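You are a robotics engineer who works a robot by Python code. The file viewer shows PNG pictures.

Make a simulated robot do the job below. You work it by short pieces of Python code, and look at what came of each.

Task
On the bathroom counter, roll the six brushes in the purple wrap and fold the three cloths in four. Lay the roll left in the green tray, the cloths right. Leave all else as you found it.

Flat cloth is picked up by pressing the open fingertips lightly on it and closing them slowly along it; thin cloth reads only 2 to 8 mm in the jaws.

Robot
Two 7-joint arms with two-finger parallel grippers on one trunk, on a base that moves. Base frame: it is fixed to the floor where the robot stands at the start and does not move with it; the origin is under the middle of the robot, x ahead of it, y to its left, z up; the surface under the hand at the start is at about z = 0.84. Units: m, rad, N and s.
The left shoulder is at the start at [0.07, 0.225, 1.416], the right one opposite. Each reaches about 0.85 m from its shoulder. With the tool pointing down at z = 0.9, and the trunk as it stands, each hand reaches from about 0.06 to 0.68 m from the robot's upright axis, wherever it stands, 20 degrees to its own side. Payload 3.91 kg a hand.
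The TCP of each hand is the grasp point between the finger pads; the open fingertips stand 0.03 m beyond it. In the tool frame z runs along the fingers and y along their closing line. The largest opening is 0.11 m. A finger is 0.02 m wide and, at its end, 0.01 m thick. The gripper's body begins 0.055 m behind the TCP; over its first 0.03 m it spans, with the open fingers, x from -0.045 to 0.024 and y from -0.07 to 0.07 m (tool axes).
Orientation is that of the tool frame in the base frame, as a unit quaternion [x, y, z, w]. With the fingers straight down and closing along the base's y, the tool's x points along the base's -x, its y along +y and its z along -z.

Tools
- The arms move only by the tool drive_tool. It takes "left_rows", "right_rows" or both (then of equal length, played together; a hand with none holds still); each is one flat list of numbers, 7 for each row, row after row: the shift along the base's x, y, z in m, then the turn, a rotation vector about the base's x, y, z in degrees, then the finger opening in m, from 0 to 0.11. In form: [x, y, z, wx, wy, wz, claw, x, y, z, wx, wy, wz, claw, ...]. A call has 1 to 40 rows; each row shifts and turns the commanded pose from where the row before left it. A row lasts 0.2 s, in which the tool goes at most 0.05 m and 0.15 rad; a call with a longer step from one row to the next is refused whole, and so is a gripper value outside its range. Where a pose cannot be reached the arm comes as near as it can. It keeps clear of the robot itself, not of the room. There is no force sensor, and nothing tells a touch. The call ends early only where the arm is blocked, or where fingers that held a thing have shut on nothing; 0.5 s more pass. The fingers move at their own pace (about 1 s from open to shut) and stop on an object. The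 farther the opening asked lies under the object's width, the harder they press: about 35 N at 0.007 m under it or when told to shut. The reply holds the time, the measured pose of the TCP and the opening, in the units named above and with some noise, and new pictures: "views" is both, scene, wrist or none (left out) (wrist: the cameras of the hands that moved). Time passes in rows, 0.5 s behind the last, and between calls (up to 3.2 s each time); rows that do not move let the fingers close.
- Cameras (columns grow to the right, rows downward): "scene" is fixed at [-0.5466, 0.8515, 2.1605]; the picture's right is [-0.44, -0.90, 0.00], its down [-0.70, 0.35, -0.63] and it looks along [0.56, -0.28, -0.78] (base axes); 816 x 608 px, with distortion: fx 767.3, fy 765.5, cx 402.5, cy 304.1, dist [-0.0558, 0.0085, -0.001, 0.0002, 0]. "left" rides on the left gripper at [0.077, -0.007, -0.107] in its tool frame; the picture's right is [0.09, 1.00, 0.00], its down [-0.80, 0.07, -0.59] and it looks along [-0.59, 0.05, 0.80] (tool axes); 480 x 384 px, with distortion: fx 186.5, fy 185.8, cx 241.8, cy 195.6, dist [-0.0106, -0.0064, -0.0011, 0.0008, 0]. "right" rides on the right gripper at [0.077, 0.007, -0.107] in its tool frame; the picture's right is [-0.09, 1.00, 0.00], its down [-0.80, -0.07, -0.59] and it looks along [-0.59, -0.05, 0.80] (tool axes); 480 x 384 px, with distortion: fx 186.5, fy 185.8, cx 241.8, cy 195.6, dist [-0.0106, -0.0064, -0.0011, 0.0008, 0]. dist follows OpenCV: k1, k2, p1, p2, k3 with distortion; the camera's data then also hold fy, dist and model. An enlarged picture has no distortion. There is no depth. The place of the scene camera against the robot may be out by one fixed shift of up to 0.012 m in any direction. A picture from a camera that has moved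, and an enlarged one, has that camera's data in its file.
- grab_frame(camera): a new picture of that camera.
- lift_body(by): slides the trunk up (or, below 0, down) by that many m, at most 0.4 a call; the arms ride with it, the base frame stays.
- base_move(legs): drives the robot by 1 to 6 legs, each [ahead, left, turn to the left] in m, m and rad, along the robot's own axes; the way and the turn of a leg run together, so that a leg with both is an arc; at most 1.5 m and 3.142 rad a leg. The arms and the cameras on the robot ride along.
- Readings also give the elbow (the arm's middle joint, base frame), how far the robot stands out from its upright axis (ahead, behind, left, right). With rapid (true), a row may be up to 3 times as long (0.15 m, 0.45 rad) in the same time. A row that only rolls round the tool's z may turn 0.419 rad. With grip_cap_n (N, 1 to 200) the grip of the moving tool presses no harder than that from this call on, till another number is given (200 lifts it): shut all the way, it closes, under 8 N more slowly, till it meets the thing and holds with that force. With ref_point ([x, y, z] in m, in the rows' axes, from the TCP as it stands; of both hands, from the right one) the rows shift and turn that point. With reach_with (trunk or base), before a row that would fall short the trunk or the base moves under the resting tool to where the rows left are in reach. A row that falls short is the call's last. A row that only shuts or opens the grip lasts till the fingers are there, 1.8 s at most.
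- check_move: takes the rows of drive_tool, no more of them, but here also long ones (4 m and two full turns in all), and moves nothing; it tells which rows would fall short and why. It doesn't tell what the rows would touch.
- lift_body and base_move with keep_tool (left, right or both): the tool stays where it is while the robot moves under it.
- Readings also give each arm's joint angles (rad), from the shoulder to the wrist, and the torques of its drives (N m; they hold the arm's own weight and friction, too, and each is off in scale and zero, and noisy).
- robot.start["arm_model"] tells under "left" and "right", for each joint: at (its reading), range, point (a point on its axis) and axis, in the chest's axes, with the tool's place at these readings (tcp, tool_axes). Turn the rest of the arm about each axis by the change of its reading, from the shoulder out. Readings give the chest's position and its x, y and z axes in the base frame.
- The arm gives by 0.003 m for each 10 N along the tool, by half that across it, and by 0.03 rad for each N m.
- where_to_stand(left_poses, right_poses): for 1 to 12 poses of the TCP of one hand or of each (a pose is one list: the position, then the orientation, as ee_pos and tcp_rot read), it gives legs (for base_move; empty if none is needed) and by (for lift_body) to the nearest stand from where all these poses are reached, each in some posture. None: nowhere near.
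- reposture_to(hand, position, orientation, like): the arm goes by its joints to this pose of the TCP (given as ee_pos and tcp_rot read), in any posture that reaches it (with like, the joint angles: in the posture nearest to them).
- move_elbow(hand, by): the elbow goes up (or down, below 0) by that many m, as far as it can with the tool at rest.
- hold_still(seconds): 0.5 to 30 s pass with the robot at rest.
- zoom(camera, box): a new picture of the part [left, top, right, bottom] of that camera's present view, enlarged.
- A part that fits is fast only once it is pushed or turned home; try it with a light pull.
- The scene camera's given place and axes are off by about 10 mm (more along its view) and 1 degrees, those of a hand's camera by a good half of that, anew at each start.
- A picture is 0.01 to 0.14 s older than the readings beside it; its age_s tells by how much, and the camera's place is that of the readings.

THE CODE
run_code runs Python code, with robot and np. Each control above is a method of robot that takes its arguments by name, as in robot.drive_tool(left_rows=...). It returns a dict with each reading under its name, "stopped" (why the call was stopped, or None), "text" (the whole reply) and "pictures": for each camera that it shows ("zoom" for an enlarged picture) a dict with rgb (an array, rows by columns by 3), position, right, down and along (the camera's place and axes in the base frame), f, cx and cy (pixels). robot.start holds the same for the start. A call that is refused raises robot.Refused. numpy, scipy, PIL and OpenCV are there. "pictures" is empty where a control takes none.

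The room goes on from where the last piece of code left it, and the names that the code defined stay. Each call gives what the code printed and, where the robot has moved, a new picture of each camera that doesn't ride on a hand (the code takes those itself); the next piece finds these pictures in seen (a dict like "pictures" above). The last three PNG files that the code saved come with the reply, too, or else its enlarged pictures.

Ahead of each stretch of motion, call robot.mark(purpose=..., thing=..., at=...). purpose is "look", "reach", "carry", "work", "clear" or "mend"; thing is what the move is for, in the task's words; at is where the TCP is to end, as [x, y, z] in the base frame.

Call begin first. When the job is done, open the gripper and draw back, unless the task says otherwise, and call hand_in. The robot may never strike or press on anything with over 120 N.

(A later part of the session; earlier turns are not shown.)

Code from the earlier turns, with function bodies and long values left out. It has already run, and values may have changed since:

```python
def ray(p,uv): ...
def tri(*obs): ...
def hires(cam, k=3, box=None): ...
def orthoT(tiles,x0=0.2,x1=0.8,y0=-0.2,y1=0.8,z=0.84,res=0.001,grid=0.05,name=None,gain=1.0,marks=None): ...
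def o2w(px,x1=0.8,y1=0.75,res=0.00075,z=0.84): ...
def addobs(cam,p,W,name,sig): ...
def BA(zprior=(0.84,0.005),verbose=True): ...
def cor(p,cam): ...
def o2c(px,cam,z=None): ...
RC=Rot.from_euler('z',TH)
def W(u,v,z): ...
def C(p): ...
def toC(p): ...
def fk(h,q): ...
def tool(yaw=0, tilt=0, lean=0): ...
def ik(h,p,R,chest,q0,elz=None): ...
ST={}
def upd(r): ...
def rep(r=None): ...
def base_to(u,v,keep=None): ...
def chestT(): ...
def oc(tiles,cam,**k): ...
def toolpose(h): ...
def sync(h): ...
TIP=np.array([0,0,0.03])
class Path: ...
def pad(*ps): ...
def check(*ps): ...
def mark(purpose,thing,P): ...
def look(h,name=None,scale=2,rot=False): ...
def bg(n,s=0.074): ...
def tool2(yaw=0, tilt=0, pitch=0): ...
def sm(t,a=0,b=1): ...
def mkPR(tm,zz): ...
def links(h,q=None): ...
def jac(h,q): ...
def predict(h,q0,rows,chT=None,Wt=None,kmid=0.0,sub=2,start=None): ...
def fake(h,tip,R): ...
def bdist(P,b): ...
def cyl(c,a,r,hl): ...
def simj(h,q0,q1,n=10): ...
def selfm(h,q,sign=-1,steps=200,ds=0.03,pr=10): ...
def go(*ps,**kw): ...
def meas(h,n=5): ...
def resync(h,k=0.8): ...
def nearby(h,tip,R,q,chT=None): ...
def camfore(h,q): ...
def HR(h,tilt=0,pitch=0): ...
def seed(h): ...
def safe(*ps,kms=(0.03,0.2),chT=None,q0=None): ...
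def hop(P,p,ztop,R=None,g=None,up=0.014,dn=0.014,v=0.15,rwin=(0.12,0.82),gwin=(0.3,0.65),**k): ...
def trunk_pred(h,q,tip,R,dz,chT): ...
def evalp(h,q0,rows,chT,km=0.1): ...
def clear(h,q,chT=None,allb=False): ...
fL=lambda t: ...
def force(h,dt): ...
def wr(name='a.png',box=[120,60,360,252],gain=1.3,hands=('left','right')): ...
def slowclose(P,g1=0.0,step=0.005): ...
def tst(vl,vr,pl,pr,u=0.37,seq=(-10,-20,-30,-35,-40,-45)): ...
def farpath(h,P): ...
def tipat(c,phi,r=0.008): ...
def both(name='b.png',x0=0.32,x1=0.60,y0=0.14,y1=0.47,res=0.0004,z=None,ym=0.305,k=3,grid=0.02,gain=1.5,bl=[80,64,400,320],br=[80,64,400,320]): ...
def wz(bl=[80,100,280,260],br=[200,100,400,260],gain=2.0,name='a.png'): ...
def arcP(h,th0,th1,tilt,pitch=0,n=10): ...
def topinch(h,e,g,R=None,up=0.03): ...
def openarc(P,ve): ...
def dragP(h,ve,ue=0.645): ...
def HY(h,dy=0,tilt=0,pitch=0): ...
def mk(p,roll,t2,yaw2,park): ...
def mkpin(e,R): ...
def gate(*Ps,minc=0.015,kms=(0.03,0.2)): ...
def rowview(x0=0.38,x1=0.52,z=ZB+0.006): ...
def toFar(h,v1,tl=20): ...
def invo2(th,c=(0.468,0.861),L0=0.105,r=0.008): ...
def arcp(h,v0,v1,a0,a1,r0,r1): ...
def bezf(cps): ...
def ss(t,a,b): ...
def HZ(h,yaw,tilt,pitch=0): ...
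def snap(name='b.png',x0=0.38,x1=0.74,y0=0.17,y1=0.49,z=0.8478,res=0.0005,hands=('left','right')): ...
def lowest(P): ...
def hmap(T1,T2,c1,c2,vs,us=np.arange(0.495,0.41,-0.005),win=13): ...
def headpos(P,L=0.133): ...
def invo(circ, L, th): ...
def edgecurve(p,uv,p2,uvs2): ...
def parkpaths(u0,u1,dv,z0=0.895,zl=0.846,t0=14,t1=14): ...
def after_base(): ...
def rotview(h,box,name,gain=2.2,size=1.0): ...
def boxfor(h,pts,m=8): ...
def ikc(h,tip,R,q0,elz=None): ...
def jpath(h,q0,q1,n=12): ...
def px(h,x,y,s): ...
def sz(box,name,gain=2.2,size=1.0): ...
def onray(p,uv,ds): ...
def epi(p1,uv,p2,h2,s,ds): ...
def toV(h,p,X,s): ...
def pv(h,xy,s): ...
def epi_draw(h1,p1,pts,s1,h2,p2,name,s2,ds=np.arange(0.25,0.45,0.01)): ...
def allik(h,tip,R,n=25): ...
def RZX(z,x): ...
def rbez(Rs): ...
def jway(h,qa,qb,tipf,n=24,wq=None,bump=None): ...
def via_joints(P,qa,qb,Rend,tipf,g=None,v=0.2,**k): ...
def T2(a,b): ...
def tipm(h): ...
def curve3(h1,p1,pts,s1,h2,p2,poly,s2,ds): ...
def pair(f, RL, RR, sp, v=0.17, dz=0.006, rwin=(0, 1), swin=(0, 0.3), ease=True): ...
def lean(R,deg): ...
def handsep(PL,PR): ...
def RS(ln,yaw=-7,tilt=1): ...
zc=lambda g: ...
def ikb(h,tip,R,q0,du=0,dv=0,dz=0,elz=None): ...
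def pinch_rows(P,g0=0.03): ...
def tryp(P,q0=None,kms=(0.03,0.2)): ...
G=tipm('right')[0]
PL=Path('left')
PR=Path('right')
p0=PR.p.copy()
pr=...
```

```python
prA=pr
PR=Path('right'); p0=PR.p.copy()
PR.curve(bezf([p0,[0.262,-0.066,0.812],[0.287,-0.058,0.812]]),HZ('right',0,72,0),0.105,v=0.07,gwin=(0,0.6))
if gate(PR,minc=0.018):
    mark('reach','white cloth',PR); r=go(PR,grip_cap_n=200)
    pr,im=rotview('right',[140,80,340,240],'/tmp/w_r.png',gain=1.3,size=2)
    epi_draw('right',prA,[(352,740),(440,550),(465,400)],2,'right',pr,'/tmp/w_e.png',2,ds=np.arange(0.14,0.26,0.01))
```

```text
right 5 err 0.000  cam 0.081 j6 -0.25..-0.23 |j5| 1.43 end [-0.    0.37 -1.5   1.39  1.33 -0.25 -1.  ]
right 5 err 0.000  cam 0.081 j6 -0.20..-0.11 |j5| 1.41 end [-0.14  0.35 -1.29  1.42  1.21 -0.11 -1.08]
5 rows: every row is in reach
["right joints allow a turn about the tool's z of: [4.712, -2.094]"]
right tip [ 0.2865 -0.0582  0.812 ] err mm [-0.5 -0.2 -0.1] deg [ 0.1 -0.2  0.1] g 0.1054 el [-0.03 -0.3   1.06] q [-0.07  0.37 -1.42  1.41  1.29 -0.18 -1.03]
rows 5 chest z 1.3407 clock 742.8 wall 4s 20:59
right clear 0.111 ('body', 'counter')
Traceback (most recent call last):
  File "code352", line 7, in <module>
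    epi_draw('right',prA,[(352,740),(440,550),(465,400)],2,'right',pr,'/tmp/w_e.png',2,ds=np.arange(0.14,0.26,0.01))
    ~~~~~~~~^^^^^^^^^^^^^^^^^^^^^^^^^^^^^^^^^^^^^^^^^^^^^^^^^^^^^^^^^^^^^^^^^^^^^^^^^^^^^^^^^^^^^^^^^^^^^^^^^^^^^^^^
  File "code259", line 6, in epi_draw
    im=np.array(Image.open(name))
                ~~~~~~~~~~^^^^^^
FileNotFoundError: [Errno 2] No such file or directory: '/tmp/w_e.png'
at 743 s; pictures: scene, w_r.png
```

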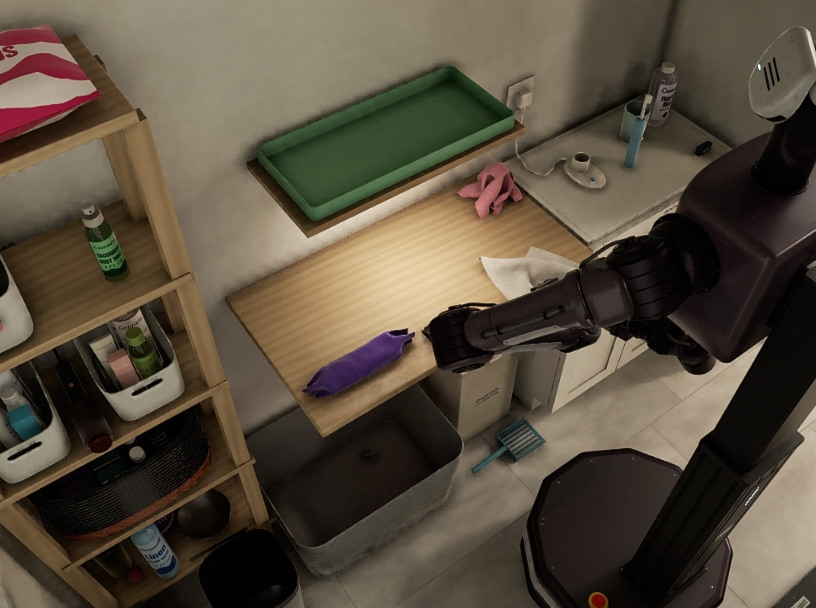

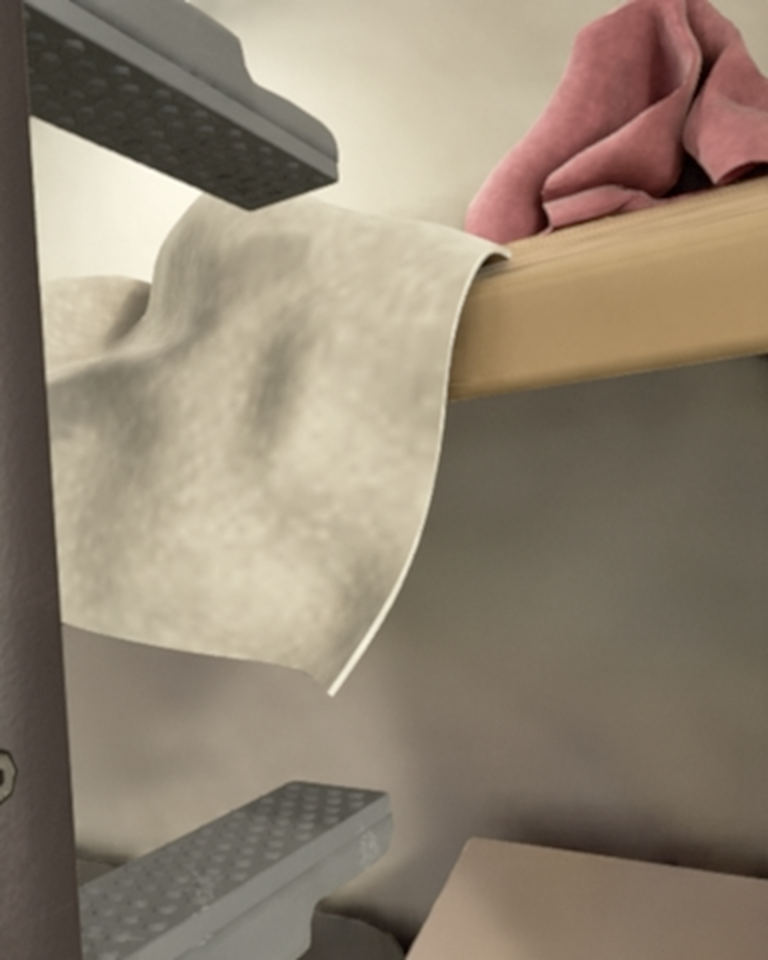

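```python
print(T2(('right',prA,(352,740),2),('right',pr,(331,694),2)))
print(T2(('right',prA,(500,369),2),('right',pr,(511,256),2)))
def onplane(h,p,xy,s,axis,val):
    o=C(p['position']); d=RC.inv().apply(ray(p,pv(h,xy,s))); return o+d*(val-o[axis])/d[axis]
for xy in [(331,694),(400,590),(440,470),(465,290),(270,662),(65,625)]:
    print(xy,[np.round(onplane('right',pr,xy,2,0,u),3) for u in (0.285,0.295,0.305,0.313)])
```

```text
(array([ 0.25351379, -0.07263098,  0.790869  ]), np.float64(1.8))
(array([ 0.34286726, -0.08285591,  0.84236314]), np.float64(0.1))
(331, 694) [array([ 0.285, -0.052,  0.772]), array([ 0.295, -0.045,  0.766]), array([ 0.305, -0.039,  0.761]), array([ 0.313, -0.033,  0.756])]
(400, 590) [array([ 0.285, -0.071,  0.793]), array([ 0.295, -0.066,  0.789]), array([ 0.305, -0.061,  0.785]), array([ 0.313, -0.057,  0.782])]
(440, 470) [array([ 0.285, -0.082,  0.814]), array([ 0.295, -0.078,  0.811]), array([ 0.305, -0.074,  0.809]), array([ 0.313, -0.071,  0.807])]
(465, 290) [array([ 0.285, -0.092,  0.841]), array([ 0.295, -0.089,  0.84 ]), array([ 0.305, -0.085,  0.84 ]), array([ 0.313, -0.082,  0.839])]
(270, 662) [array([ 0.285, -0.039,  0.779]), array([ 0.295, -0.032,  0.773]), array([ 0.305, -0.025,  0.768]), array([ 0.313, -0.019,  0.764])]
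(65, 625) [array([0.285, 0.015, 0.787]), array([0.295, 0.027, 0.782]), array([0.305, 0.038, 0.777]), array([0.313, 0.047, 0.774])]
at 743 s; pictures: none, as the robot has not moved
```

```python
out=selfm('left',ST['left_joint angles'],-1,120,0.03,15)
robot.mark(purpose='reach',thing='white cloth',at=[float(x) for x in RC.apply(Path('left').p-Path('left').R.apply(TIP))])
r=upd(robot.move_elbow(hand='left',by=-0.14)); sync('left'); rep()
b=boxfor('scene',[(0.25,-0.1,0.76),(0.25,0.1,0.76),(0.5,0.1,0.84),(0.45,-0.1,0.84)],m=4); print(b)
ps=sz(b,'/tmp/w_s.png',gain=1.4)
pl,im=rotview('left',[200,180,420,356],'/tmp/w_l.png',gain=1.3,size=2)
```

```text
0 [ 0.79  0.77 -2.02  2.07  0.73 -1.24 -0.38] el [0.141 0.436 1.176] 0.121 ('body', 'counter')
15 [ 0.57  0.78 -1.82  2.05  0.89 -1.18 -0.66] el [0.104 0.436 1.148] 0.121 ('body', 'counter')
30 [ 0.32  0.75 -1.56  2.05  0.96 -1.11 -0.91] el [0.059 0.43  1.121] 0.121 ('body', 'counter')
45 [ 0.06  0.68 -1.29  2.05  0.97 -1.02 -1.14] el [0.006 0.414 1.098] 0.121 ('body', 'counter')
60 [-0.18  0.56 -1.02  2.05  0.93 -0.93 -1.35] el [-0.051  0.384  1.08 ] 0.121 ('body', 'counter')
75 [-0.39  0.37 -0.78  2.06  0.84 -0.82 -1.56] el [-0.11   0.335  1.072] 0.121 ('body', 'counter')
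78 [-0.42  0.32 -0.74  2.06  0.82 -0.8  -1.6 ] el [-0.12   0.323  1.072] 0.121 ('body', 'counter')
left p [0.2781 0.1224 0.8909] z [ 0.642 -0.001 -0.767] y [ 0.77 -0.    0.64] g 0.0022 el [-0.045  0.388  1.079] q [-0.16  0.56 -1.04  2.05  0.93 -0.94 -1.33]
right p [ 0.2582 -0.0587  0.8212] z [ 0.952  0.002 -0.306] y [-0.31  0.   -0.95] g 0.1054 el [-0.031 -0.299  1.054] q [-0.06  0.37 -1.42  1.41  1.29 -0.18 -1.03]
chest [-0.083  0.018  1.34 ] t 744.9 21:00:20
[460, 231, 624, 353]
at 745 s; pictures: scene, w_s.png, w_l.png
```

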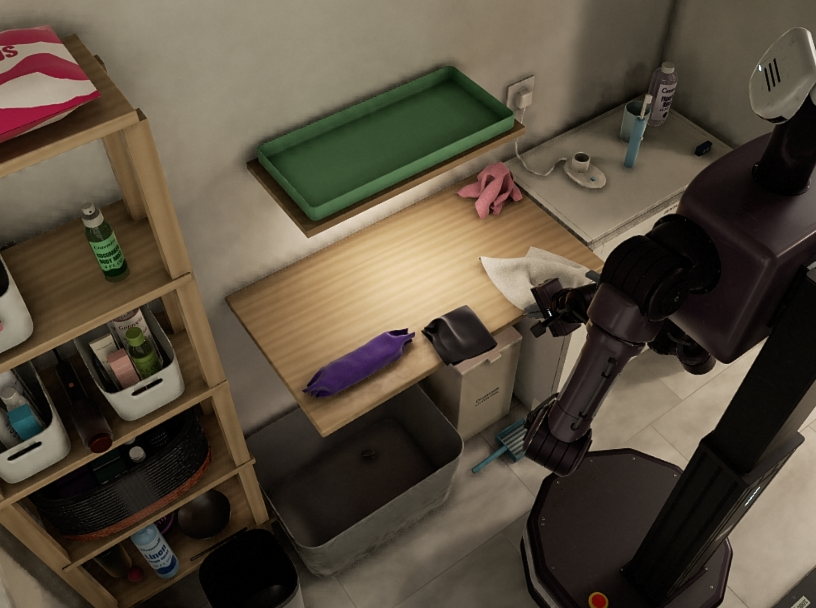

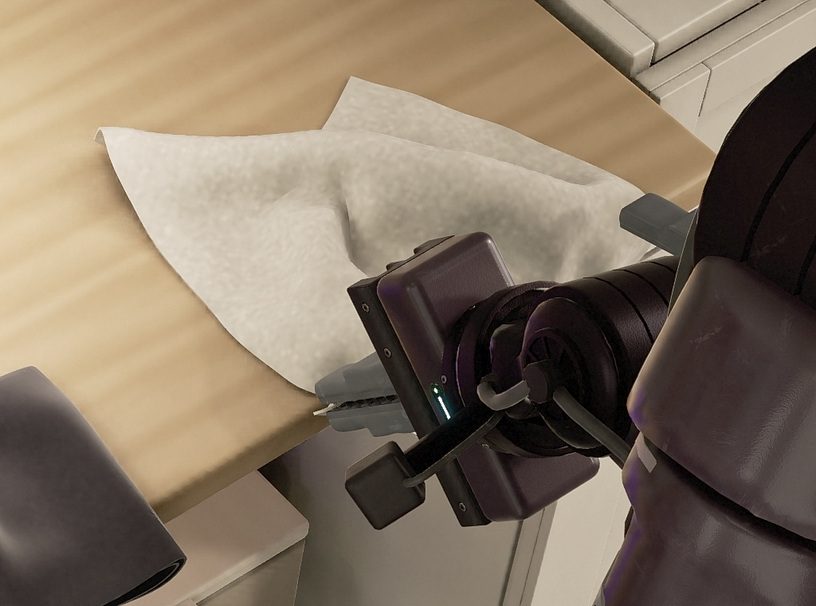

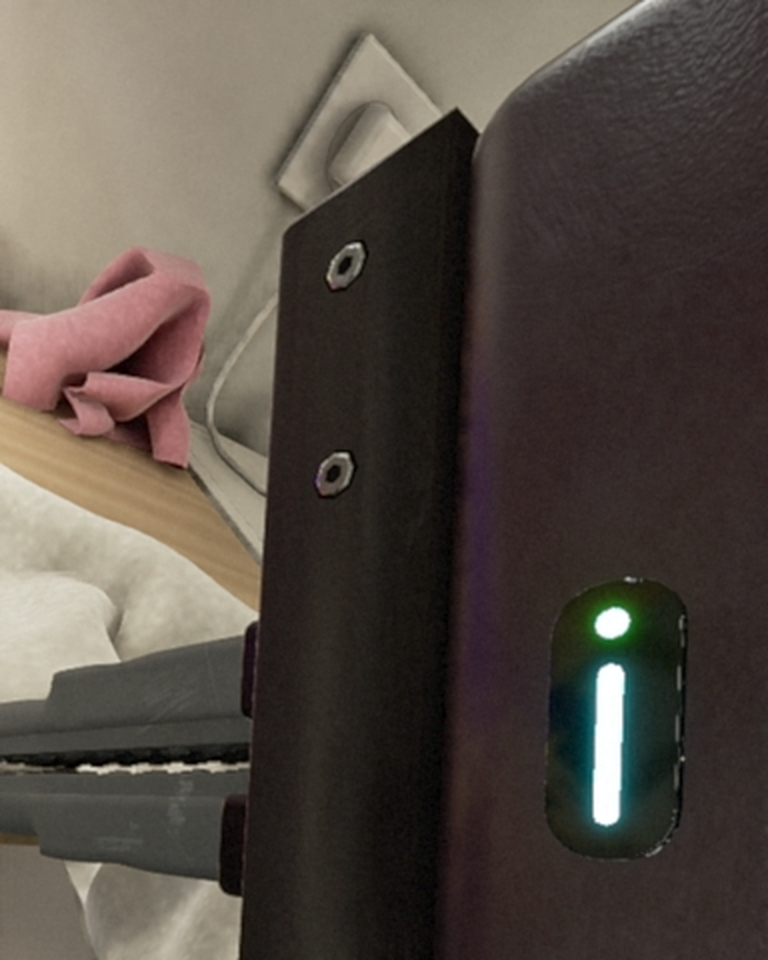

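```python
prB=pr
PR=Path('right'); p0=PR.p.copy()
PR.line([0.297,-0.052,0.807],HZ('right',0,83,0),0.11,v=0.06)
if gate(PR,minc=0.018):
    mark('reach','white cloth',PR); r=go(PR,grip_cap_n=200)
    pr,im=rotview('right',[140,80,340,240],'/tmp/w_r.png',gain=1.3,size=2)
```

```text
right 3 err 0.000  cam 0.081 j6 -0.13..0.04 |j5| 1.36 end [-0.06  0.21 -1.38  1.1   1.36  0.04 -0.9 ]
right 3 err 0.000  cam 0.081 j6 -0.10..0.13 |j5| 1.29 end [-0.12  0.2  -1.26  1.13  1.29  0.13 -0.95]
3 rows: every row is in reach
["right joints allow a turn about the tool's z of: [4.363, -2.094]"]
right tip [ 0.297  -0.0521  0.807 ] err mm [-0.  -0.1 -0.1] deg [-0. -0.  0.] g 0.11 el [-0.04 -0.25  1.04] q [-0.11  0.21 -1.29  1.12  1.31  0.12 -0.93]
rows 3 chest z 1.3411 clock 746.5 wall 4s 21:00
right clear 0.103 ('body', 'counter')
at 747 s; pictures: scene, w_r.png
```

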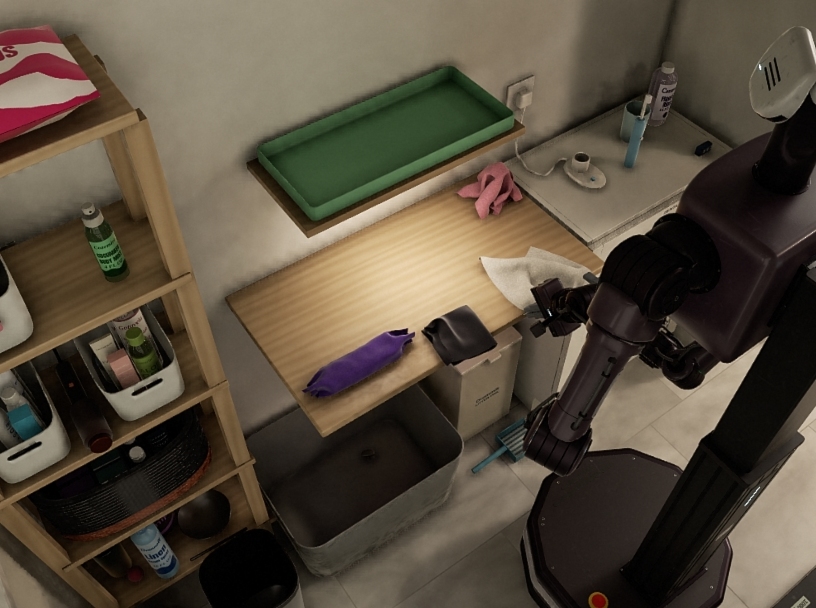

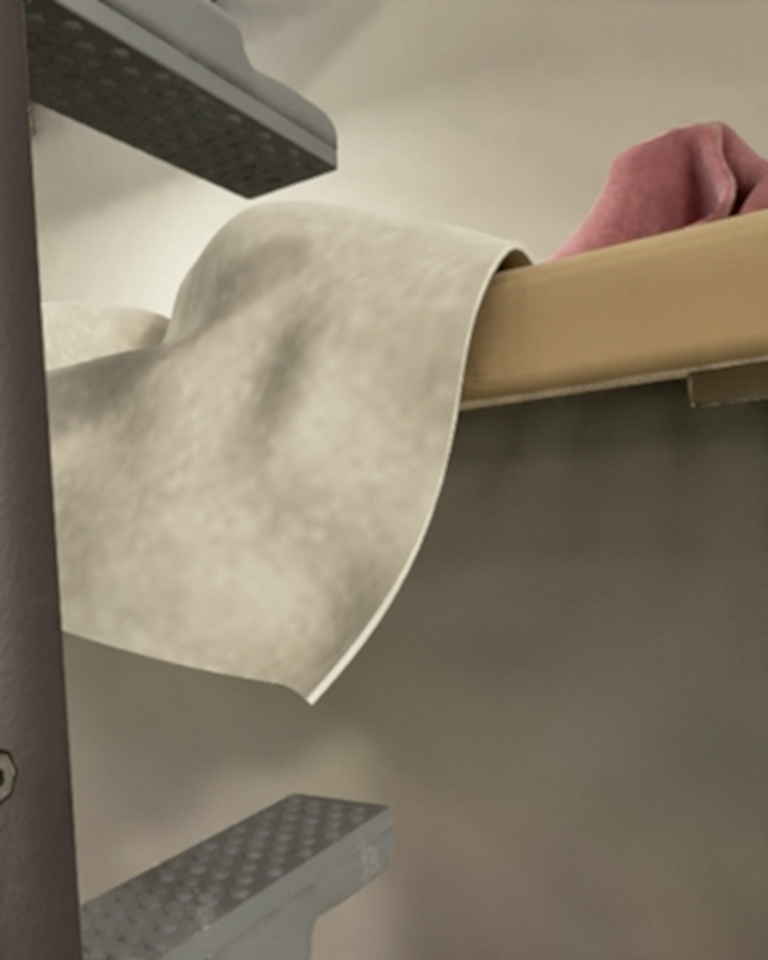

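```python
print(T2(('right',prB,(331,694),2),('right',pr,(312,703),2)))
print(T2(('right',prA,(352,740),2),('right',pr,(312,703),2)))
print(T2(('right',prB,(308,674),2),('right',pr,(291,685),2)))
for xy in [(312,703),(400,590),(450,450),(490,285),(180,667),(65,630)]:
    print(xy,[np.round(onplane('right',pr,xy,2,0,u),3) for u in (0.275,0.285,0.295,0.305,0.313)])
```

```text
(array([ 0.2855004 , -0.05153921,  0.77194948]), np.float64(0.8))
(array([ 0.28503306, -0.05291818,  0.77227671]), np.float64(1.9))
(array([ 0.29102571, -0.04400329,  0.77307104]), np.float64(1.2))
(312, 703) [array([ 0.275, -0.058,  0.776]), array([ 0.285, -0.052,  0.772]), array([ 0.295, -0.046,  0.769]), array([ 0.305, -0.04 ,  0.765]), array([ 0.313, -0.035,  0.762])]
(400, 590) [array([ 0.275, -0.076,  0.793]), array([ 0.285, -0.071,  0.791]), array([ 0.295, -0.066,  0.789]), array([ 0.305, -0.062,  0.787]), array([ 0.313, -0.058,  0.785])]
(450, 450) [array([ 0.275, -0.086,  0.812]), array([ 0.285, -0.082,  0.812]), array([ 0.295, -0.078,  0.812]), array([ 0.305, -0.074,  0.811]), array([ 0.313, -0.071,  0.811])]
(490, 285) [array([ 0.275, -0.094,  0.833]), array([ 0.285, -0.091,  0.834]), array([ 0.295, -0.088,  0.836]), array([ 0.305, -0.085,  0.837]), array([ 0.313, -0.082,  0.838])]
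(180, 667) [array([ 0.275, -0.033,  0.781]), array([ 0.285, -0.024,  0.778]), array([ 0.295, -0.016,  0.774]), array([ 0.305, -0.007,  0.771]), array([ 0.313, -0.001,  0.769])]
(65, 630) [array([ 0.275, -0.006,  0.787]), array([0.285, 0.005, 0.785]), array([0.295, 0.016, 0.782]), array([0.305, 0.027, 0.779]), array([0.313, 0.035, 0.777])]
at 747 s; pictures: none, as the robot has not moved
```

```python
PR=Path('right'); R1=HZ('right',-12,84,0)
PR.line([0.298,-0.052,0.806],R1,0.085,v=0.05,n=2)
PR._add(np.array([0.297,-0.052,0.805]),R1,0.06); PR._add(np.array([0.296,-0.052,0.805]),R1,0.04); PR.hold(1)
PR._add(np.array([0.293,-0.052,0.805]),R1,0.028); PR._add(np.array([0.289,-0.052,0.805]),R1,0.018); PR._add(np.array([0.286,-0.052,0.805]),R1,0.014)
if gate(PR,minc=0.018):
    mark('reach','white cloth',PR); r=go(PR,grip_cap_n=200)
    pr,im=rotview('right',[180,110,300,206],'/tmp/w_r.png',gain=1.3,size=2)
```

```text
right 9 err 0.000  cam 0.081 j6 0.12..0.19 |j5| 1.42 end [-0.16 -0.04 -1.13  0.9   1.42  0.19 -0.91]
right 9 err 0.000  cam 0.081 j6 0.15..0.39 |j5| 1.37 end [-0.26 -0.08 -0.92  0.98  1.27  0.39 -1.03]
9 rows: every row is in reach
["right joints allow a turn about the tool's z of: [0.873, -2.094]"]
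right tip [ 0.2858 -0.0519  0.8056] err mm [-0.2  0.2  0.7] deg [ 0.   0.1 -0.2] g 0.0143 el [-0.09 -0.17  1.05] q [-0.28 -0.07 -0.91  1.    1.27  0.4  -1.04]
rows 9 chest z 1.3403 clock 748.9 wall 9s 21:01
right clear 0.104 ('body', 'counter')
at 749 s; pictures: scene, w_r.png
```

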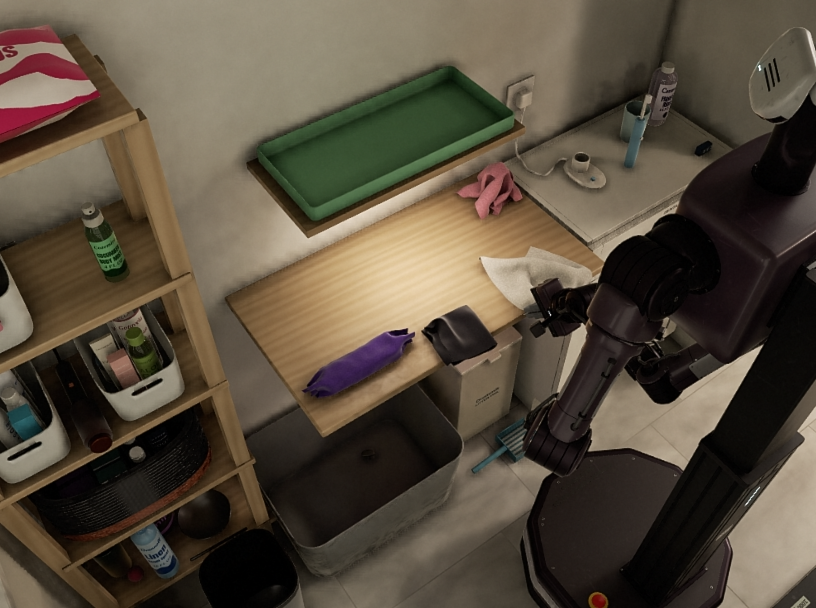

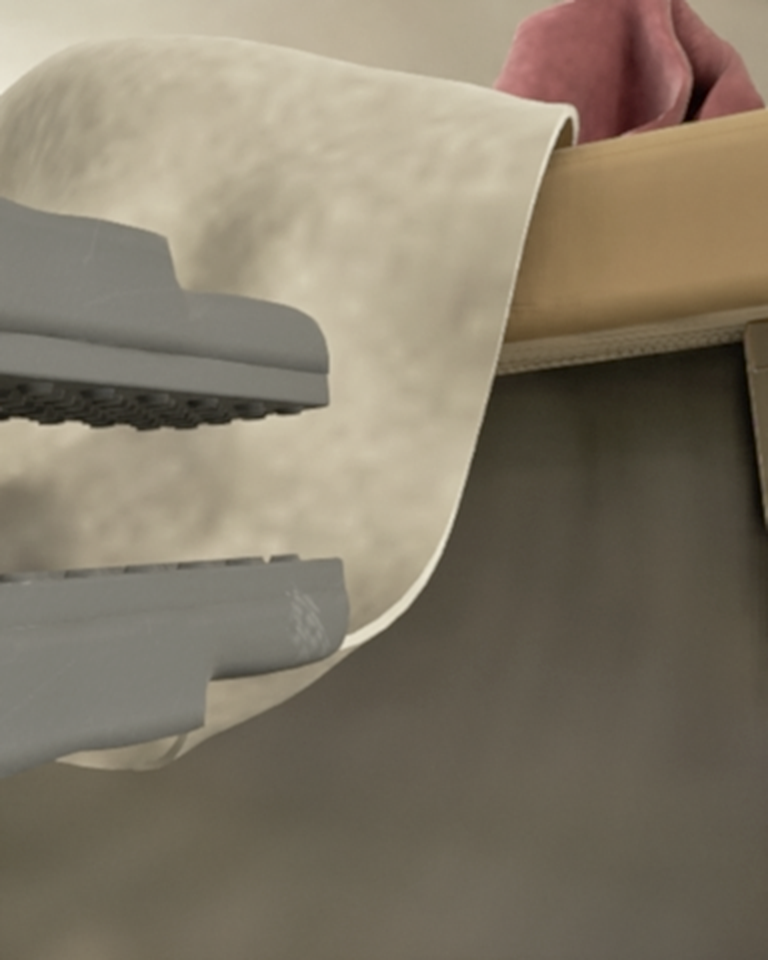

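```python
PR=Path('right'); R1=HZ('right',-8,84,0); yup=-R1.apply([0,1,0]) if R1.apply([0,1,0])[2]<0 else R1.apply([0,1,0])
def ctr(low,g): return np.array(low)+yup*g/2
PR._add(np.array([0.275,-0.052,0.806]),PR.R,0.04); PR._add(np.array([0.268,-0.052,0.806]),R1,0.07); PR._add(np.array([0.268,-0.052,0.807]),R1,0.11); PR.hold(2)
PR.curve(bezf([PR.p.copy(),ctr([0.325,-0.051,0.748],0.11),ctr([0.325,-0.051,0.755],0.11),ctr([0.319,-0.051,0.775],0.11)]),v=0.07,ease=(True,False))
PR.curve(bezf([PR.p.copy(),ctr([0.312,-0.051,0.795],0.11),ctr([0.29,-0.052,0.812],0.11),ctr([0.272,-0.053,0.822],0.11)]),v=0.05,ease=(False,True))
if gate(PR,minc=0.018):
    mark('mend','white cloth',PR); r=go(PR,grip_cap_n=200)
    pr,im=rotview('right',[220,110,380,238],'/tmp/w_r.png',gain=1.3,size=2)
```

```text
right 20 err 0.000  cam 0.081 j6 0.27..0.41 |j5| 1.28 end [-0.38  0.15 -1.01  1.47  1.21  0.28 -1.28]
right 20 err 0.000  cam 0.081 j6 0.34..0.46 |j5| 1.26 end [-0.44  0.11 -0.92  1.5   1.12  0.34 -1.32]
20 rows: every row is in reach
["right joints allow a turn about the tool's z of: [2.967, -1.745]"]
right tip [ 0.2775 -0.0535  0.8772] err mm [-0.2  0.2  0.5] deg [-0.   0.   0.1] g 0.11 el [-0.12 -0.24  1.06] q [-0.38  0.16 -1.01  1.48  1.22  0.28 -1.27]
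rows 20 chest z 1.341 clock 753.3 wall 13s 21:02
right clear 0.124 ('body', 'counter')
at 753 s; pictures: scene, w_r.png
```

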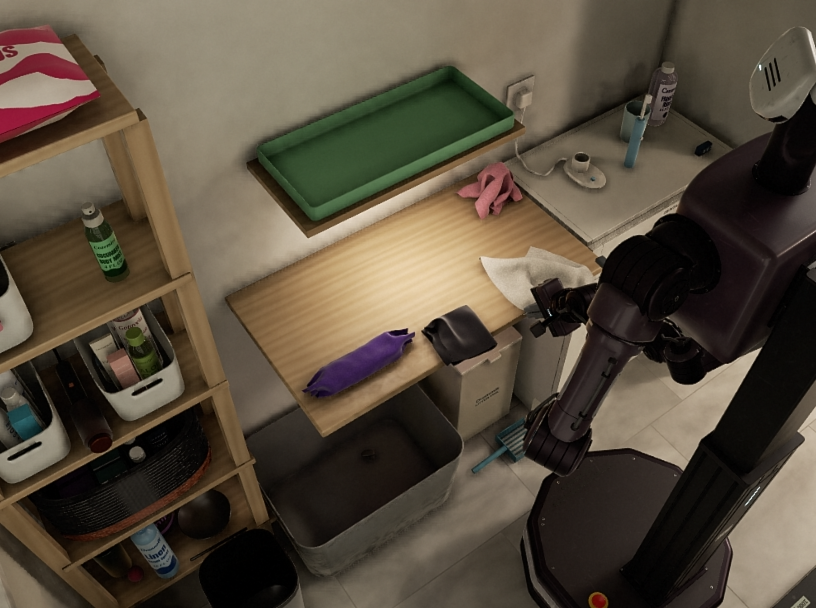

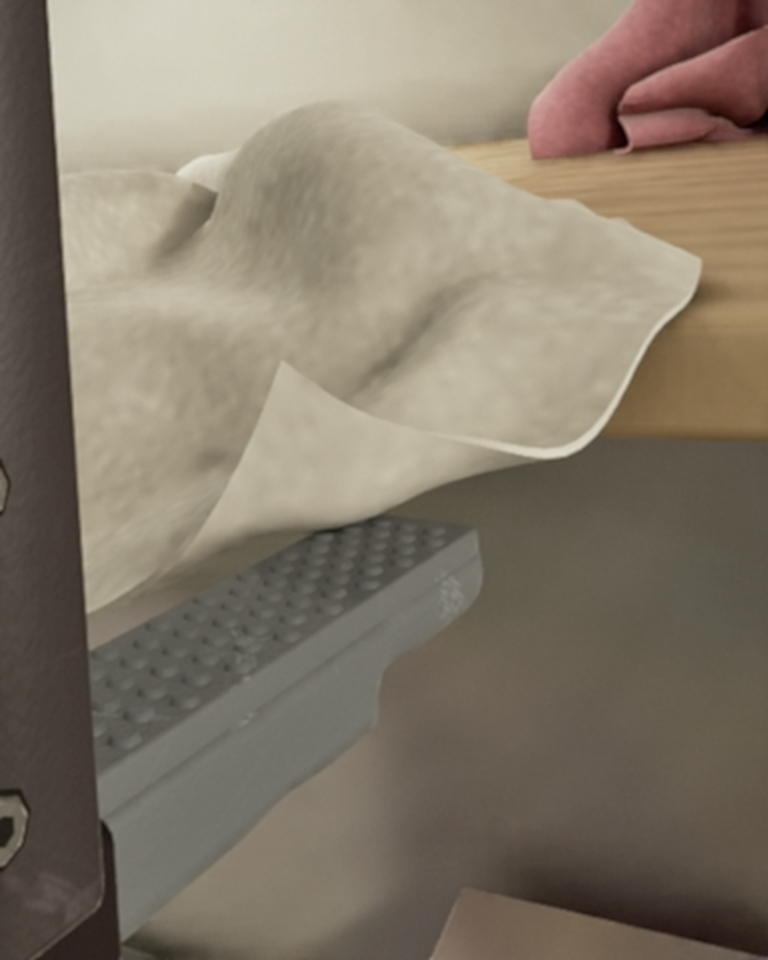

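```python
PR=Path('right')
gs=[0.095,0.08,0.065,0.05,0.037,0.026,0.018,0.013]
for i,g in enumerate(gs):
    t=(i+1)/len(gs); PR._add(ctr([0.272,-0.053-0.002*t,0.823+0.008*t],g+0.008*(1-t)),R1,g)
if gate(PR,minc=0.018):
    mark('mend','white cloth',PR); r=go(PR,grip_cap_n=200)
    pr,im=rotview('right',[180,110,300,206],'/tmp/w_r.png',gain=1.3,size=2)
```

```text
right 8 err 0.000  cam 0.081 j6 0.28..0.36 |j5| 1.21 end [-0.36  0.07 -0.96  1.28  1.2   0.36 -1.17]
right 8 err 0.000  cam 0.081 j6 0.29..0.40 |j5| 1.20 end [-0.39  0.06 -0.9   1.29  1.15  0.4  -1.2 ]
8 rows: every row is in reach
["right joints allow a turn about the tool's z of: [2.269, -1.92]"]
right tip [ 0.2722 -0.0546  0.8379] err mm [-0.4  0.5  0.4] deg [ 0.1 -0.1  0.1] g 0.011 el [-0.11 -0.22  1.06] q [-0.36  0.09 -0.97  1.28  1.21  0.36 -1.16]
rows 8 chest z 1.341 clock 755.2 wall 6s 21:02
right clear 0.123 ('body', 'counter')
at 755 s; pictures: scene, w_r.png
```

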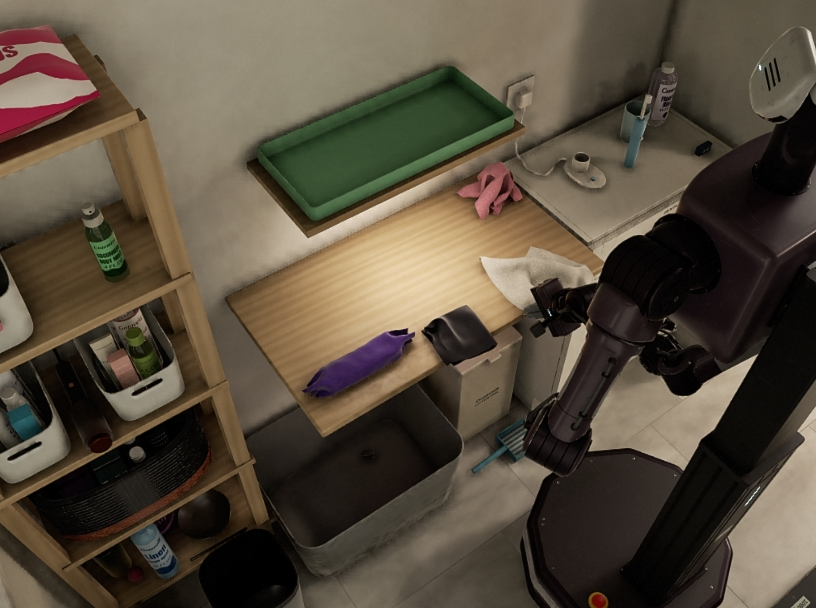

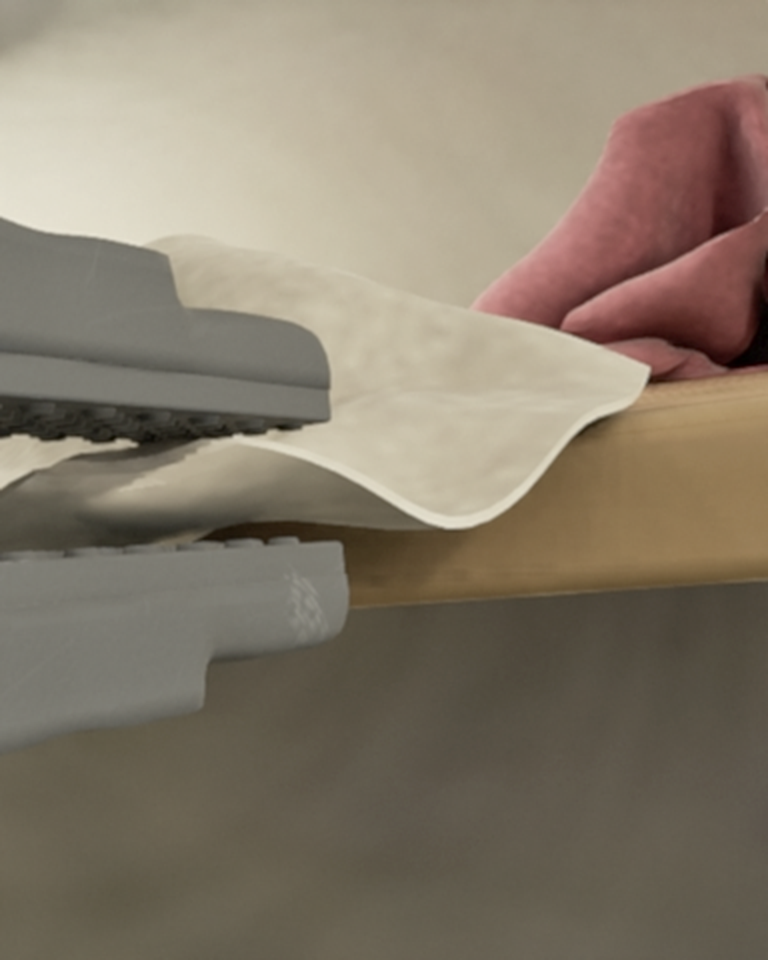

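```python
tp,Rm_=tipm('right')
def in_tool(h,p,xy,s,yv):
    tp,Rm_=tipm(h); o=Rm_.T@(C(p['position'])-tp); d=Rm_.T@RC.inv().apply(ray(p,pv(h,xy,s))); return o,d
for xy in [(215,438),(335,480),(450,525),(80,458),(0,490),(330,420),(343,543)]:
    o,d=in_tool('right',pr,xy,2,0)
    print(xy,[np.round((o+d*(x-o[0])/d[0])*1000,1) for x in (0.01,0,-0.01,-0.02)])
pz,im=rotview('right',[215,170,275,218],'/tmp/w_r.png',gain=1.6,size=2)
```

```text
(215, 438) [array([ 10. ,  -4.6, -24.6]), array([ 0. , -6.2, -8. ]), array([-10. ,  -7.7,   8.5]), array([-20. ,  -9.3,  25. ])]
(335, 480) [array([10. , -0.9, -1.7]), array([ 0. , -1.9, 18.1]), array([-10. ,  -3. ,  37.9]), array([-20. ,  -4. ,  57.7])]
(450, 525) [array([10. ,  4.3, 26.7]), array([ 0. ,  4. , 50.7]), array([-10. ,   3.8,  74.6]), array([-20. ,   3.5,  98.6])]
(80, 458) [array([ 10. ,  -2.5, -45.1]), array([  0. ,  -3.8, -31.6]), array([-10. ,  -5. , -18.1]), array([-20. ,  -6.3,  -4.5])]
(0, 490) [array([ 10. ,  -0. , -55.2]), array([  0. ,  -0.9, -43.2]), array([-10. ,  -1.8, -31.1]), array([-20. ,  -2.7, -19. ])]
(330, 420) [array([10. , -7.1, -1.7]), array([ 0. , -9. , 18.1]), array([-10. , -10.9,  37.9]), array([-20. , -12.8,  57.7])]
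(343, 543) [array([10. ,  5.5, -1.1]), array([ 0. ,  5.5, 18.8]), array([-10. ,   5.4,  38.7]), array([-20. ,   5.3,  58.6])]
at 755 s; pictures: w_r.png
```

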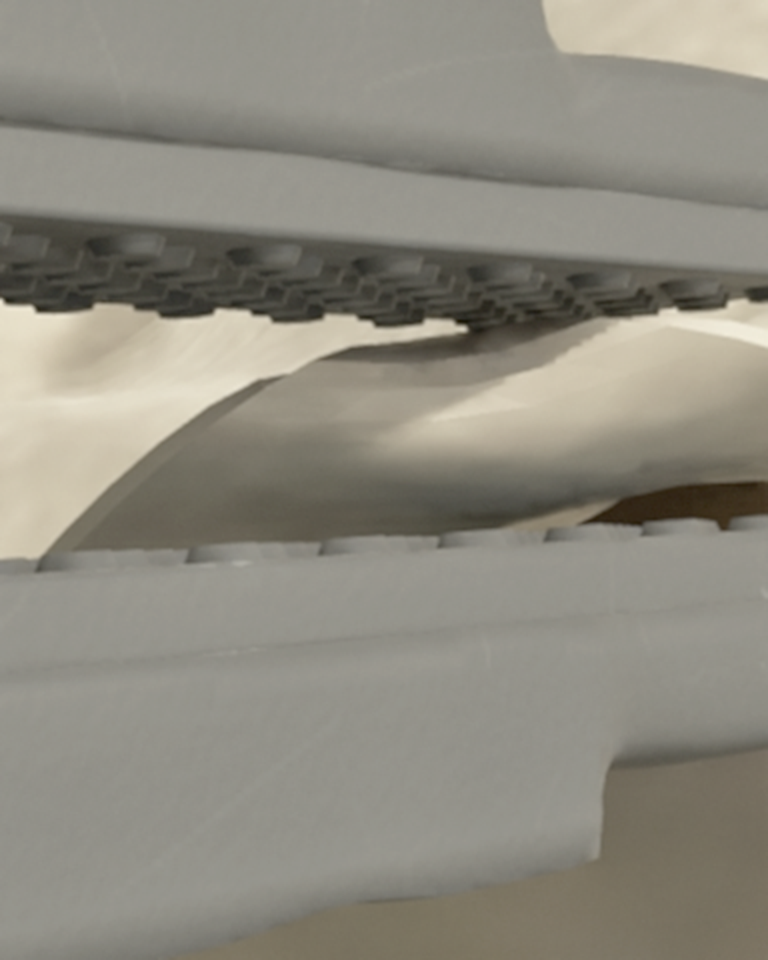

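```python
PR=Path('right'); PR.by([0.003,0.002,0],n=1); PR.grip(0.0,1)
r=go(PR,grip_cap_n=20)
pr,im=rotview('right',[180,110,300,206],'/tmp/w_r.png',gain=1.3,size=2)
PL=Path('left'); PR=Path('right')
vR=-0.143; sp=0.195
PL.curve(bezf([PL.p.copy(),[0.29,0.12,0.91],[0.27,0.08,0.97],[0.262,vR+sp,0.985]]),HZ('left',0,40,0),0.0,v=0.13,n=12)
PR.curve(bezf([PR.p.copy(),[0.268,-0.06,0.89],[0.265,-0.11,0.965],[0.262,vR,0.985]]),HZ('right',0,40,0),0.0,v=0.2,n=len(PL.rows))
print(len(PL.rows),len(PR.rows),handsep(PL,PR)); print([round(float(np.linalg.norm(a[0]-b[0])),3) for a,b in zip(PL.rows,PR.rows)])
print(gate(PL,PR,minc=0.018))
```

```text
["right joints allow a turn about the tool's z of: [2.269, -1.92]"]
right tip [ 0.2757 -0.053   0.8377] err mm [0.  0.  0.3] deg [-0.1  0.2  0.1] g 0.0022 el [-0.11 -0.21  1.06] q [-0.36  0.08 -0.97  1.28  1.21  0.35 -1.16]
rows 2 chest z 1.341 clock 756.0 wall 3s 21:03
right clear 0.119 ('body', 'counter')
12 12 [0.069 0.071 0.077 0.079 0.078 0.082 0.089 0.095 0.094 0.094 0.095 0.095]
[0.18, 0.18, 0.181, 0.183, 0.185, 0.188, 0.191, 0.193, 0.195, 0.196, 0.196, 0.195]
left 12 err 0.000  cam 0.081 j6 -1.02..-0.65 |j5| 1.43 end [-0.47 -0.12 -0.97  2.26  1.42 -0.65 -2.45]
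left 12 err 0.000  cam 0.081 j6 -1.04..-0.65 |j5| 1.41 end [-0.48 -0.12 -0.97  2.26  1.41 -0.65 -2.45]
right 12 err 0.000  cam 0.081 j6 -1.08..0.30 |j5| 1.47 end [-0.15  0.71 -1.1   2.48  1.47 -1.08 -1.86]
right 12 err 0.425  cam 0.081 j6 -1.34..0.31 |j5| 1.47 end [ 0.09  1.94 -1.79  2.51  1.47 -1.34 -1.79]
12 rows: left hand would fall short: row 11 (row 11: the arm would meet the robot's body; short by 0.006 m and 0.0 rad; the last pose is in reach with the trunk moved by 0.05 m; with reach_with the robot looks for a place from which the rows are in reach)
right hand would fall short: row 9, 10, 11, 12 (row 9: the arm would meet the robot's body; short by 0.006 m and 0.017 rad; another posture of the arm reaches the last pose; with reach_with the robot looks for a place from which the rows are in reach)
GATE CLOSED
False
at 756 s; pictures: scene, w_r.png
```

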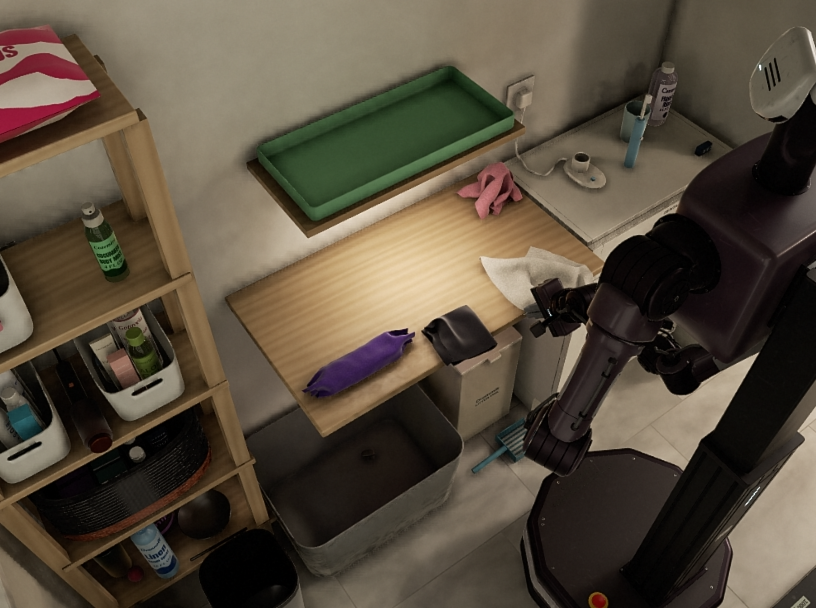

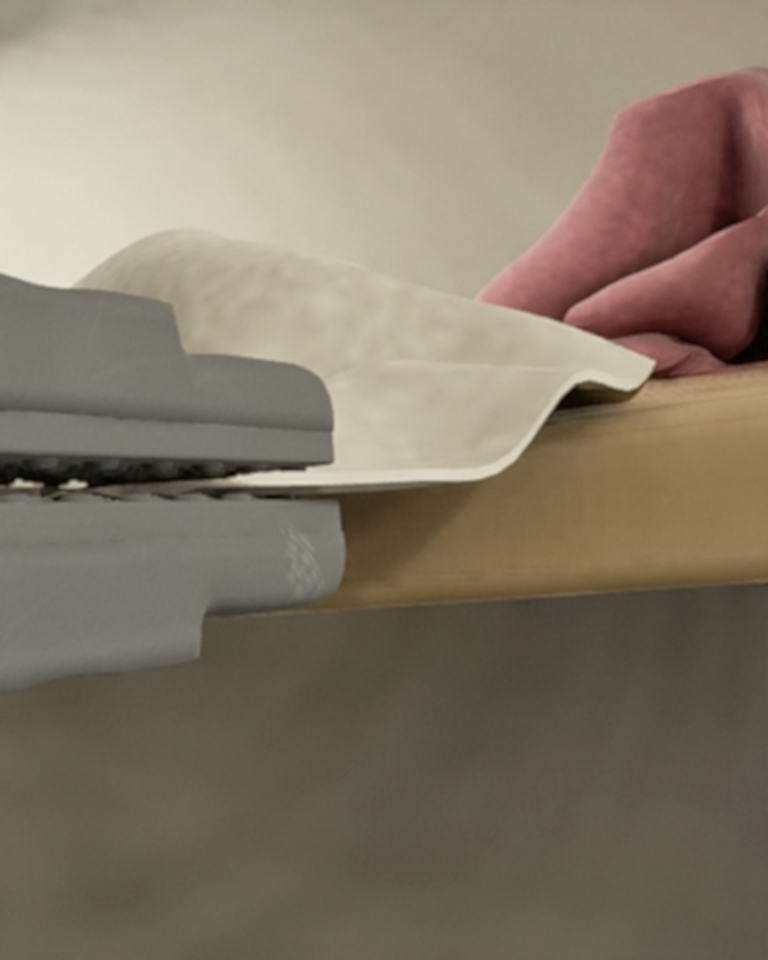

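```python
robot.mark(purpose='work',thing='white cloth',at=[float(x) for x in RC.apply(Path('right').p-Path('right').R.apply(TIP))])
r=base_to(-0.145,-0.035,keep='both'); print(r['stopped']); after_base(); rep()
def hangpair(zt=0.97,ut=0.272,tilt=28,vR=-0.143,sp=0.195):
    PL=Path('left'); PR=Path('right')
    PL.curve(bezf([PL.p.copy(),[0.29,0.12,0.91],[0.275,0.08,zt-0.01],[ut,vR+sp,zt]]),HZ('left',0,tilt,0),0.0,v=0.13,n=12)
    PR.curve(bezf([PR.p.copy(),[0.272,-0.06,0.89],[0.272,-0.11,zt-0.015],[ut,vR,zt]]),HZ('right',0,tilt,0),0.0,v=0.2,n=len(PL.rows))
    return PL,PR
PL,PR=hangpair()
print(len(PL.rows),len(PR.rows),handsep(PL,PR)); print([round(float(np.linalg.norm(a[0]-b[0])),3) for a,b in zip(PL.rows,PR.rows)])
if gate(PL,PR,minc=0.018):
    mark('work','white cloth',PR); r=go(PL,PR)
    b=boxfor('scene',[(0.25,-0.17,0.72),(0.25,0.1,0.72),(0.45,0.1,0.84),(0.3,-0.17,1.0)],m=4); print(b)
    ps=sz(b,'/tmp/w_s.png',gain=1.4)
    pr,im=rotview('right',[60,40,420,328],'/tmp/w_r.png',gain=1.2,size=2)
    pl,im=rotview('left',[60,40,420,328],'/tmp/w_l.png',gain=1.2,size=2)
```

```text
None
left p [0.2774 0.1242 0.8912] z [ 0.643 -0.003 -0.765] y [ 0.77 -0.    0.64] g 0.0022 el [-0.109  0.357  1.092] q [-0.21  0.63 -0.7   2.02  0.4  -0.95 -1.02]
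right p [ 0.2458 -0.0481  0.8408] z [ 0.985 -0.139 -0.107] y [-0.11  0.01 -0.99] g 0.0022 el [-0.126 -0.213  1.047] q [-0.21 -0.1  -0.93  1.09  1.15  0.34 -1.21]
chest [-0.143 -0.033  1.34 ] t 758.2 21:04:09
12 12 [0.07  0.073 0.08  0.078 0.079 0.083 0.09  0.094 0.093 0.093 0.095 0.095]
[0.18, 0.181, 0.182, 0.184, 0.186, 0.189, 0.191, 0.193, 0.194, 0.195, 0.196, 0.195]
left 12 err 0.000  cam 0.063 j6 -1.57..-0.97 |j5| 0.36 end [ 0.03  0.49 -0.76  2.23  0.23 -1.57 -0.91]
left 12 err 0.000  cam 0.058 j6 -1.57..-0.98 |j5| 0.35 end [-0.04  0.43 -0.62  2.23 -0.14 -1.57 -0.68]
right 12 err 0.016  cam 0.081 j6 -0.96..0.26 |j5| 1.47 end [-0.22 -0.4  -0.45  2.13  1.47 -0.95 -3.  ]
right 12 err 0.015  cam 0.081 j6 -0.98..0.27 |j5| 1.47 end [-0.23 -0.4  -0.46  2.13  1.47 -0.95 -3.  ]
12 rows: right hand would fall short: row 11, 12 (row 11: the arm would meet the robot's body; short by 0.01 m and 0.07 rad; another posture of the arm reaches the last pose; with reach_with the robot looks for a place from which the rows are in reach)
GATE CLOSED
at 758 s; pictures: scene
```

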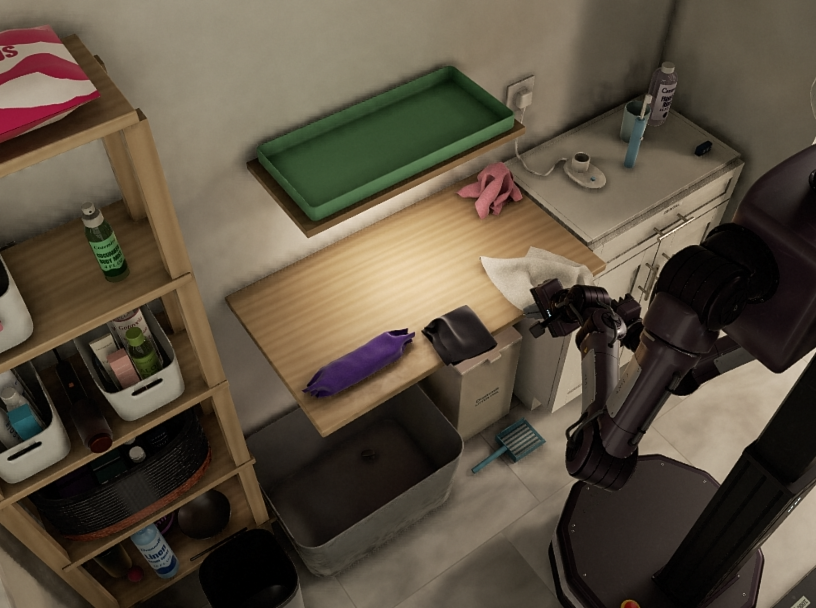

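```python
out=selfm('right',ST['right_joint angles'],+1,60,0.03,10)
def hangpair2(ymid,pmid,zt=0.97,ut=0.272,tilt=28,vR=-0.143,sp=0.195):
    PL=Path('left'); PR=Path('right')
    fR=lambda t: HZ('right',-8*(1-ss(t,0,0.3))+ymid*np.sin(np.pi*min(t*1.0,1))**1,84+(tilt-84)*ss(t,0.15,1),pmid*np.sin(np.pi*t))
    PR.curve(bezf([PR.p.copy(),[0.272,-0.06,0.89],[0.272,-0.11,zt-0.015],[ut,vR,zt]]),None,0.0,v=0.2,fR=fR)
    PL.curve(bezf([PL.p.copy(),[0.29,0.12,0.91],[0.275,0.08,zt-0.01],[ut,vR+sp,zt]]),HZ('left',0,tilt,0),0.0,v=0.2,n=len(PR.rows))
    return PL,PR
for ym,pm in [(10,0),(0,10),(0,20),(15,10)]:
    PL,PR=hangpair2(ym,pm); print(ym,pm,len(PR.rows),len(PL.rows)); tryp(PR); print(check(PL,PR)['text'][:150] if False else '')
```

```text
0 [-0.22 -0.1  -0.91  1.1   1.14  0.35 -1.22] el [-0.129 -0.214  1.048] 0.119 ('body', 'counter')
10 [-0.3  -0.16 -0.76  1.15  0.98  0.47 -1.34] el [-0.15  -0.2    1.055] 0.119 ('body', 'counter')
20 [-0.37 -0.22 -0.62  1.2   0.81  0.56 -1.47] el [-0.168 -0.184  1.064] 0.119 ('body', 'counter')
30 [-0.44 -0.29 -0.48  1.24  0.62  0.63 -1.62] el [-0.181 -0.166  1.074] 0.119 ('body', 'counter')
40 [-0.49 -0.36 -0.36  1.28  0.42  0.68 -1.77] el [-0.19  -0.148  1.085] 0.119 ('body', 'counter')
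46 [-0.51 -0.41 -0.28  1.29  0.29  0.7  -1.86] el [-0.193 -0.137  1.092] 0.119 ('body', 'counter')
10 0 11 11
right 11 err 0.000  cam 0.081 j6 -1.63..0.29 |j5| 1.30 [ 0.32  0.57 -1.16  2.18  1.27 -1.63 -1.62] el [ 0.01 -0.41  1.09]
right 11 err 0.000  cam 0.077 j6 -1.58..0.29 |j5| 1.10 [ 0.14  0.55 -0.96  2.22  0.88 -1.58 -1.4 ] el [-0.03 -0.4   1.08]

0 10 11 11
right 11 err 0.000  cam 0.075 j6 -1.57..0.29 |j5| 1.11 [ 0.09  0.54 -0.89  2.23  0.72 -1.57 -1.3 ] el [-0.04 -0.4   1.08]
right 11 err 0.000  cam 0.070 j6 -1.55..0.29 |j5| 1.10 [ 0.    0.51 -0.76  2.24  0.43 -1.55 -1.12] el [-0.06 -0.4   1.07]

0 20 13 13
right 13 err 0.000  cam 0.056 j6 -1.56..0.30 |j5| 1.11 [-0.12  0.32 -0.41  2.24 -0.57 -1.56 -0.5 ] el [-0.09 -0.35  1.05]
right 13 err 0.000  cam 0.056 j6 -1.56..0.31 |j5| 1.10 [-0.12  0.29 -0.38  2.23 -0.66 -1.56 -0.44] el [-0.09 -0.34  1.05]

15 10 13 13
right 13 err 0.000  cam 0.056 j6 -1.56..0.30 |j5| 1.11 [-0.12  0.29 -0.38  2.23 -0.65 -1.56 -0.45] el [-0.09 -0.34  1.05]
right 13 err 0.000  cam 0.055 j6 -1.56..0.31 |j5| 1.10 [-0.12  0.28 -0.37  2.23 -0.7  -1.56 -0.41] el [-0.09 -0.34  1.05]
at 758 s; pictures: none, as the robot has not moved
```

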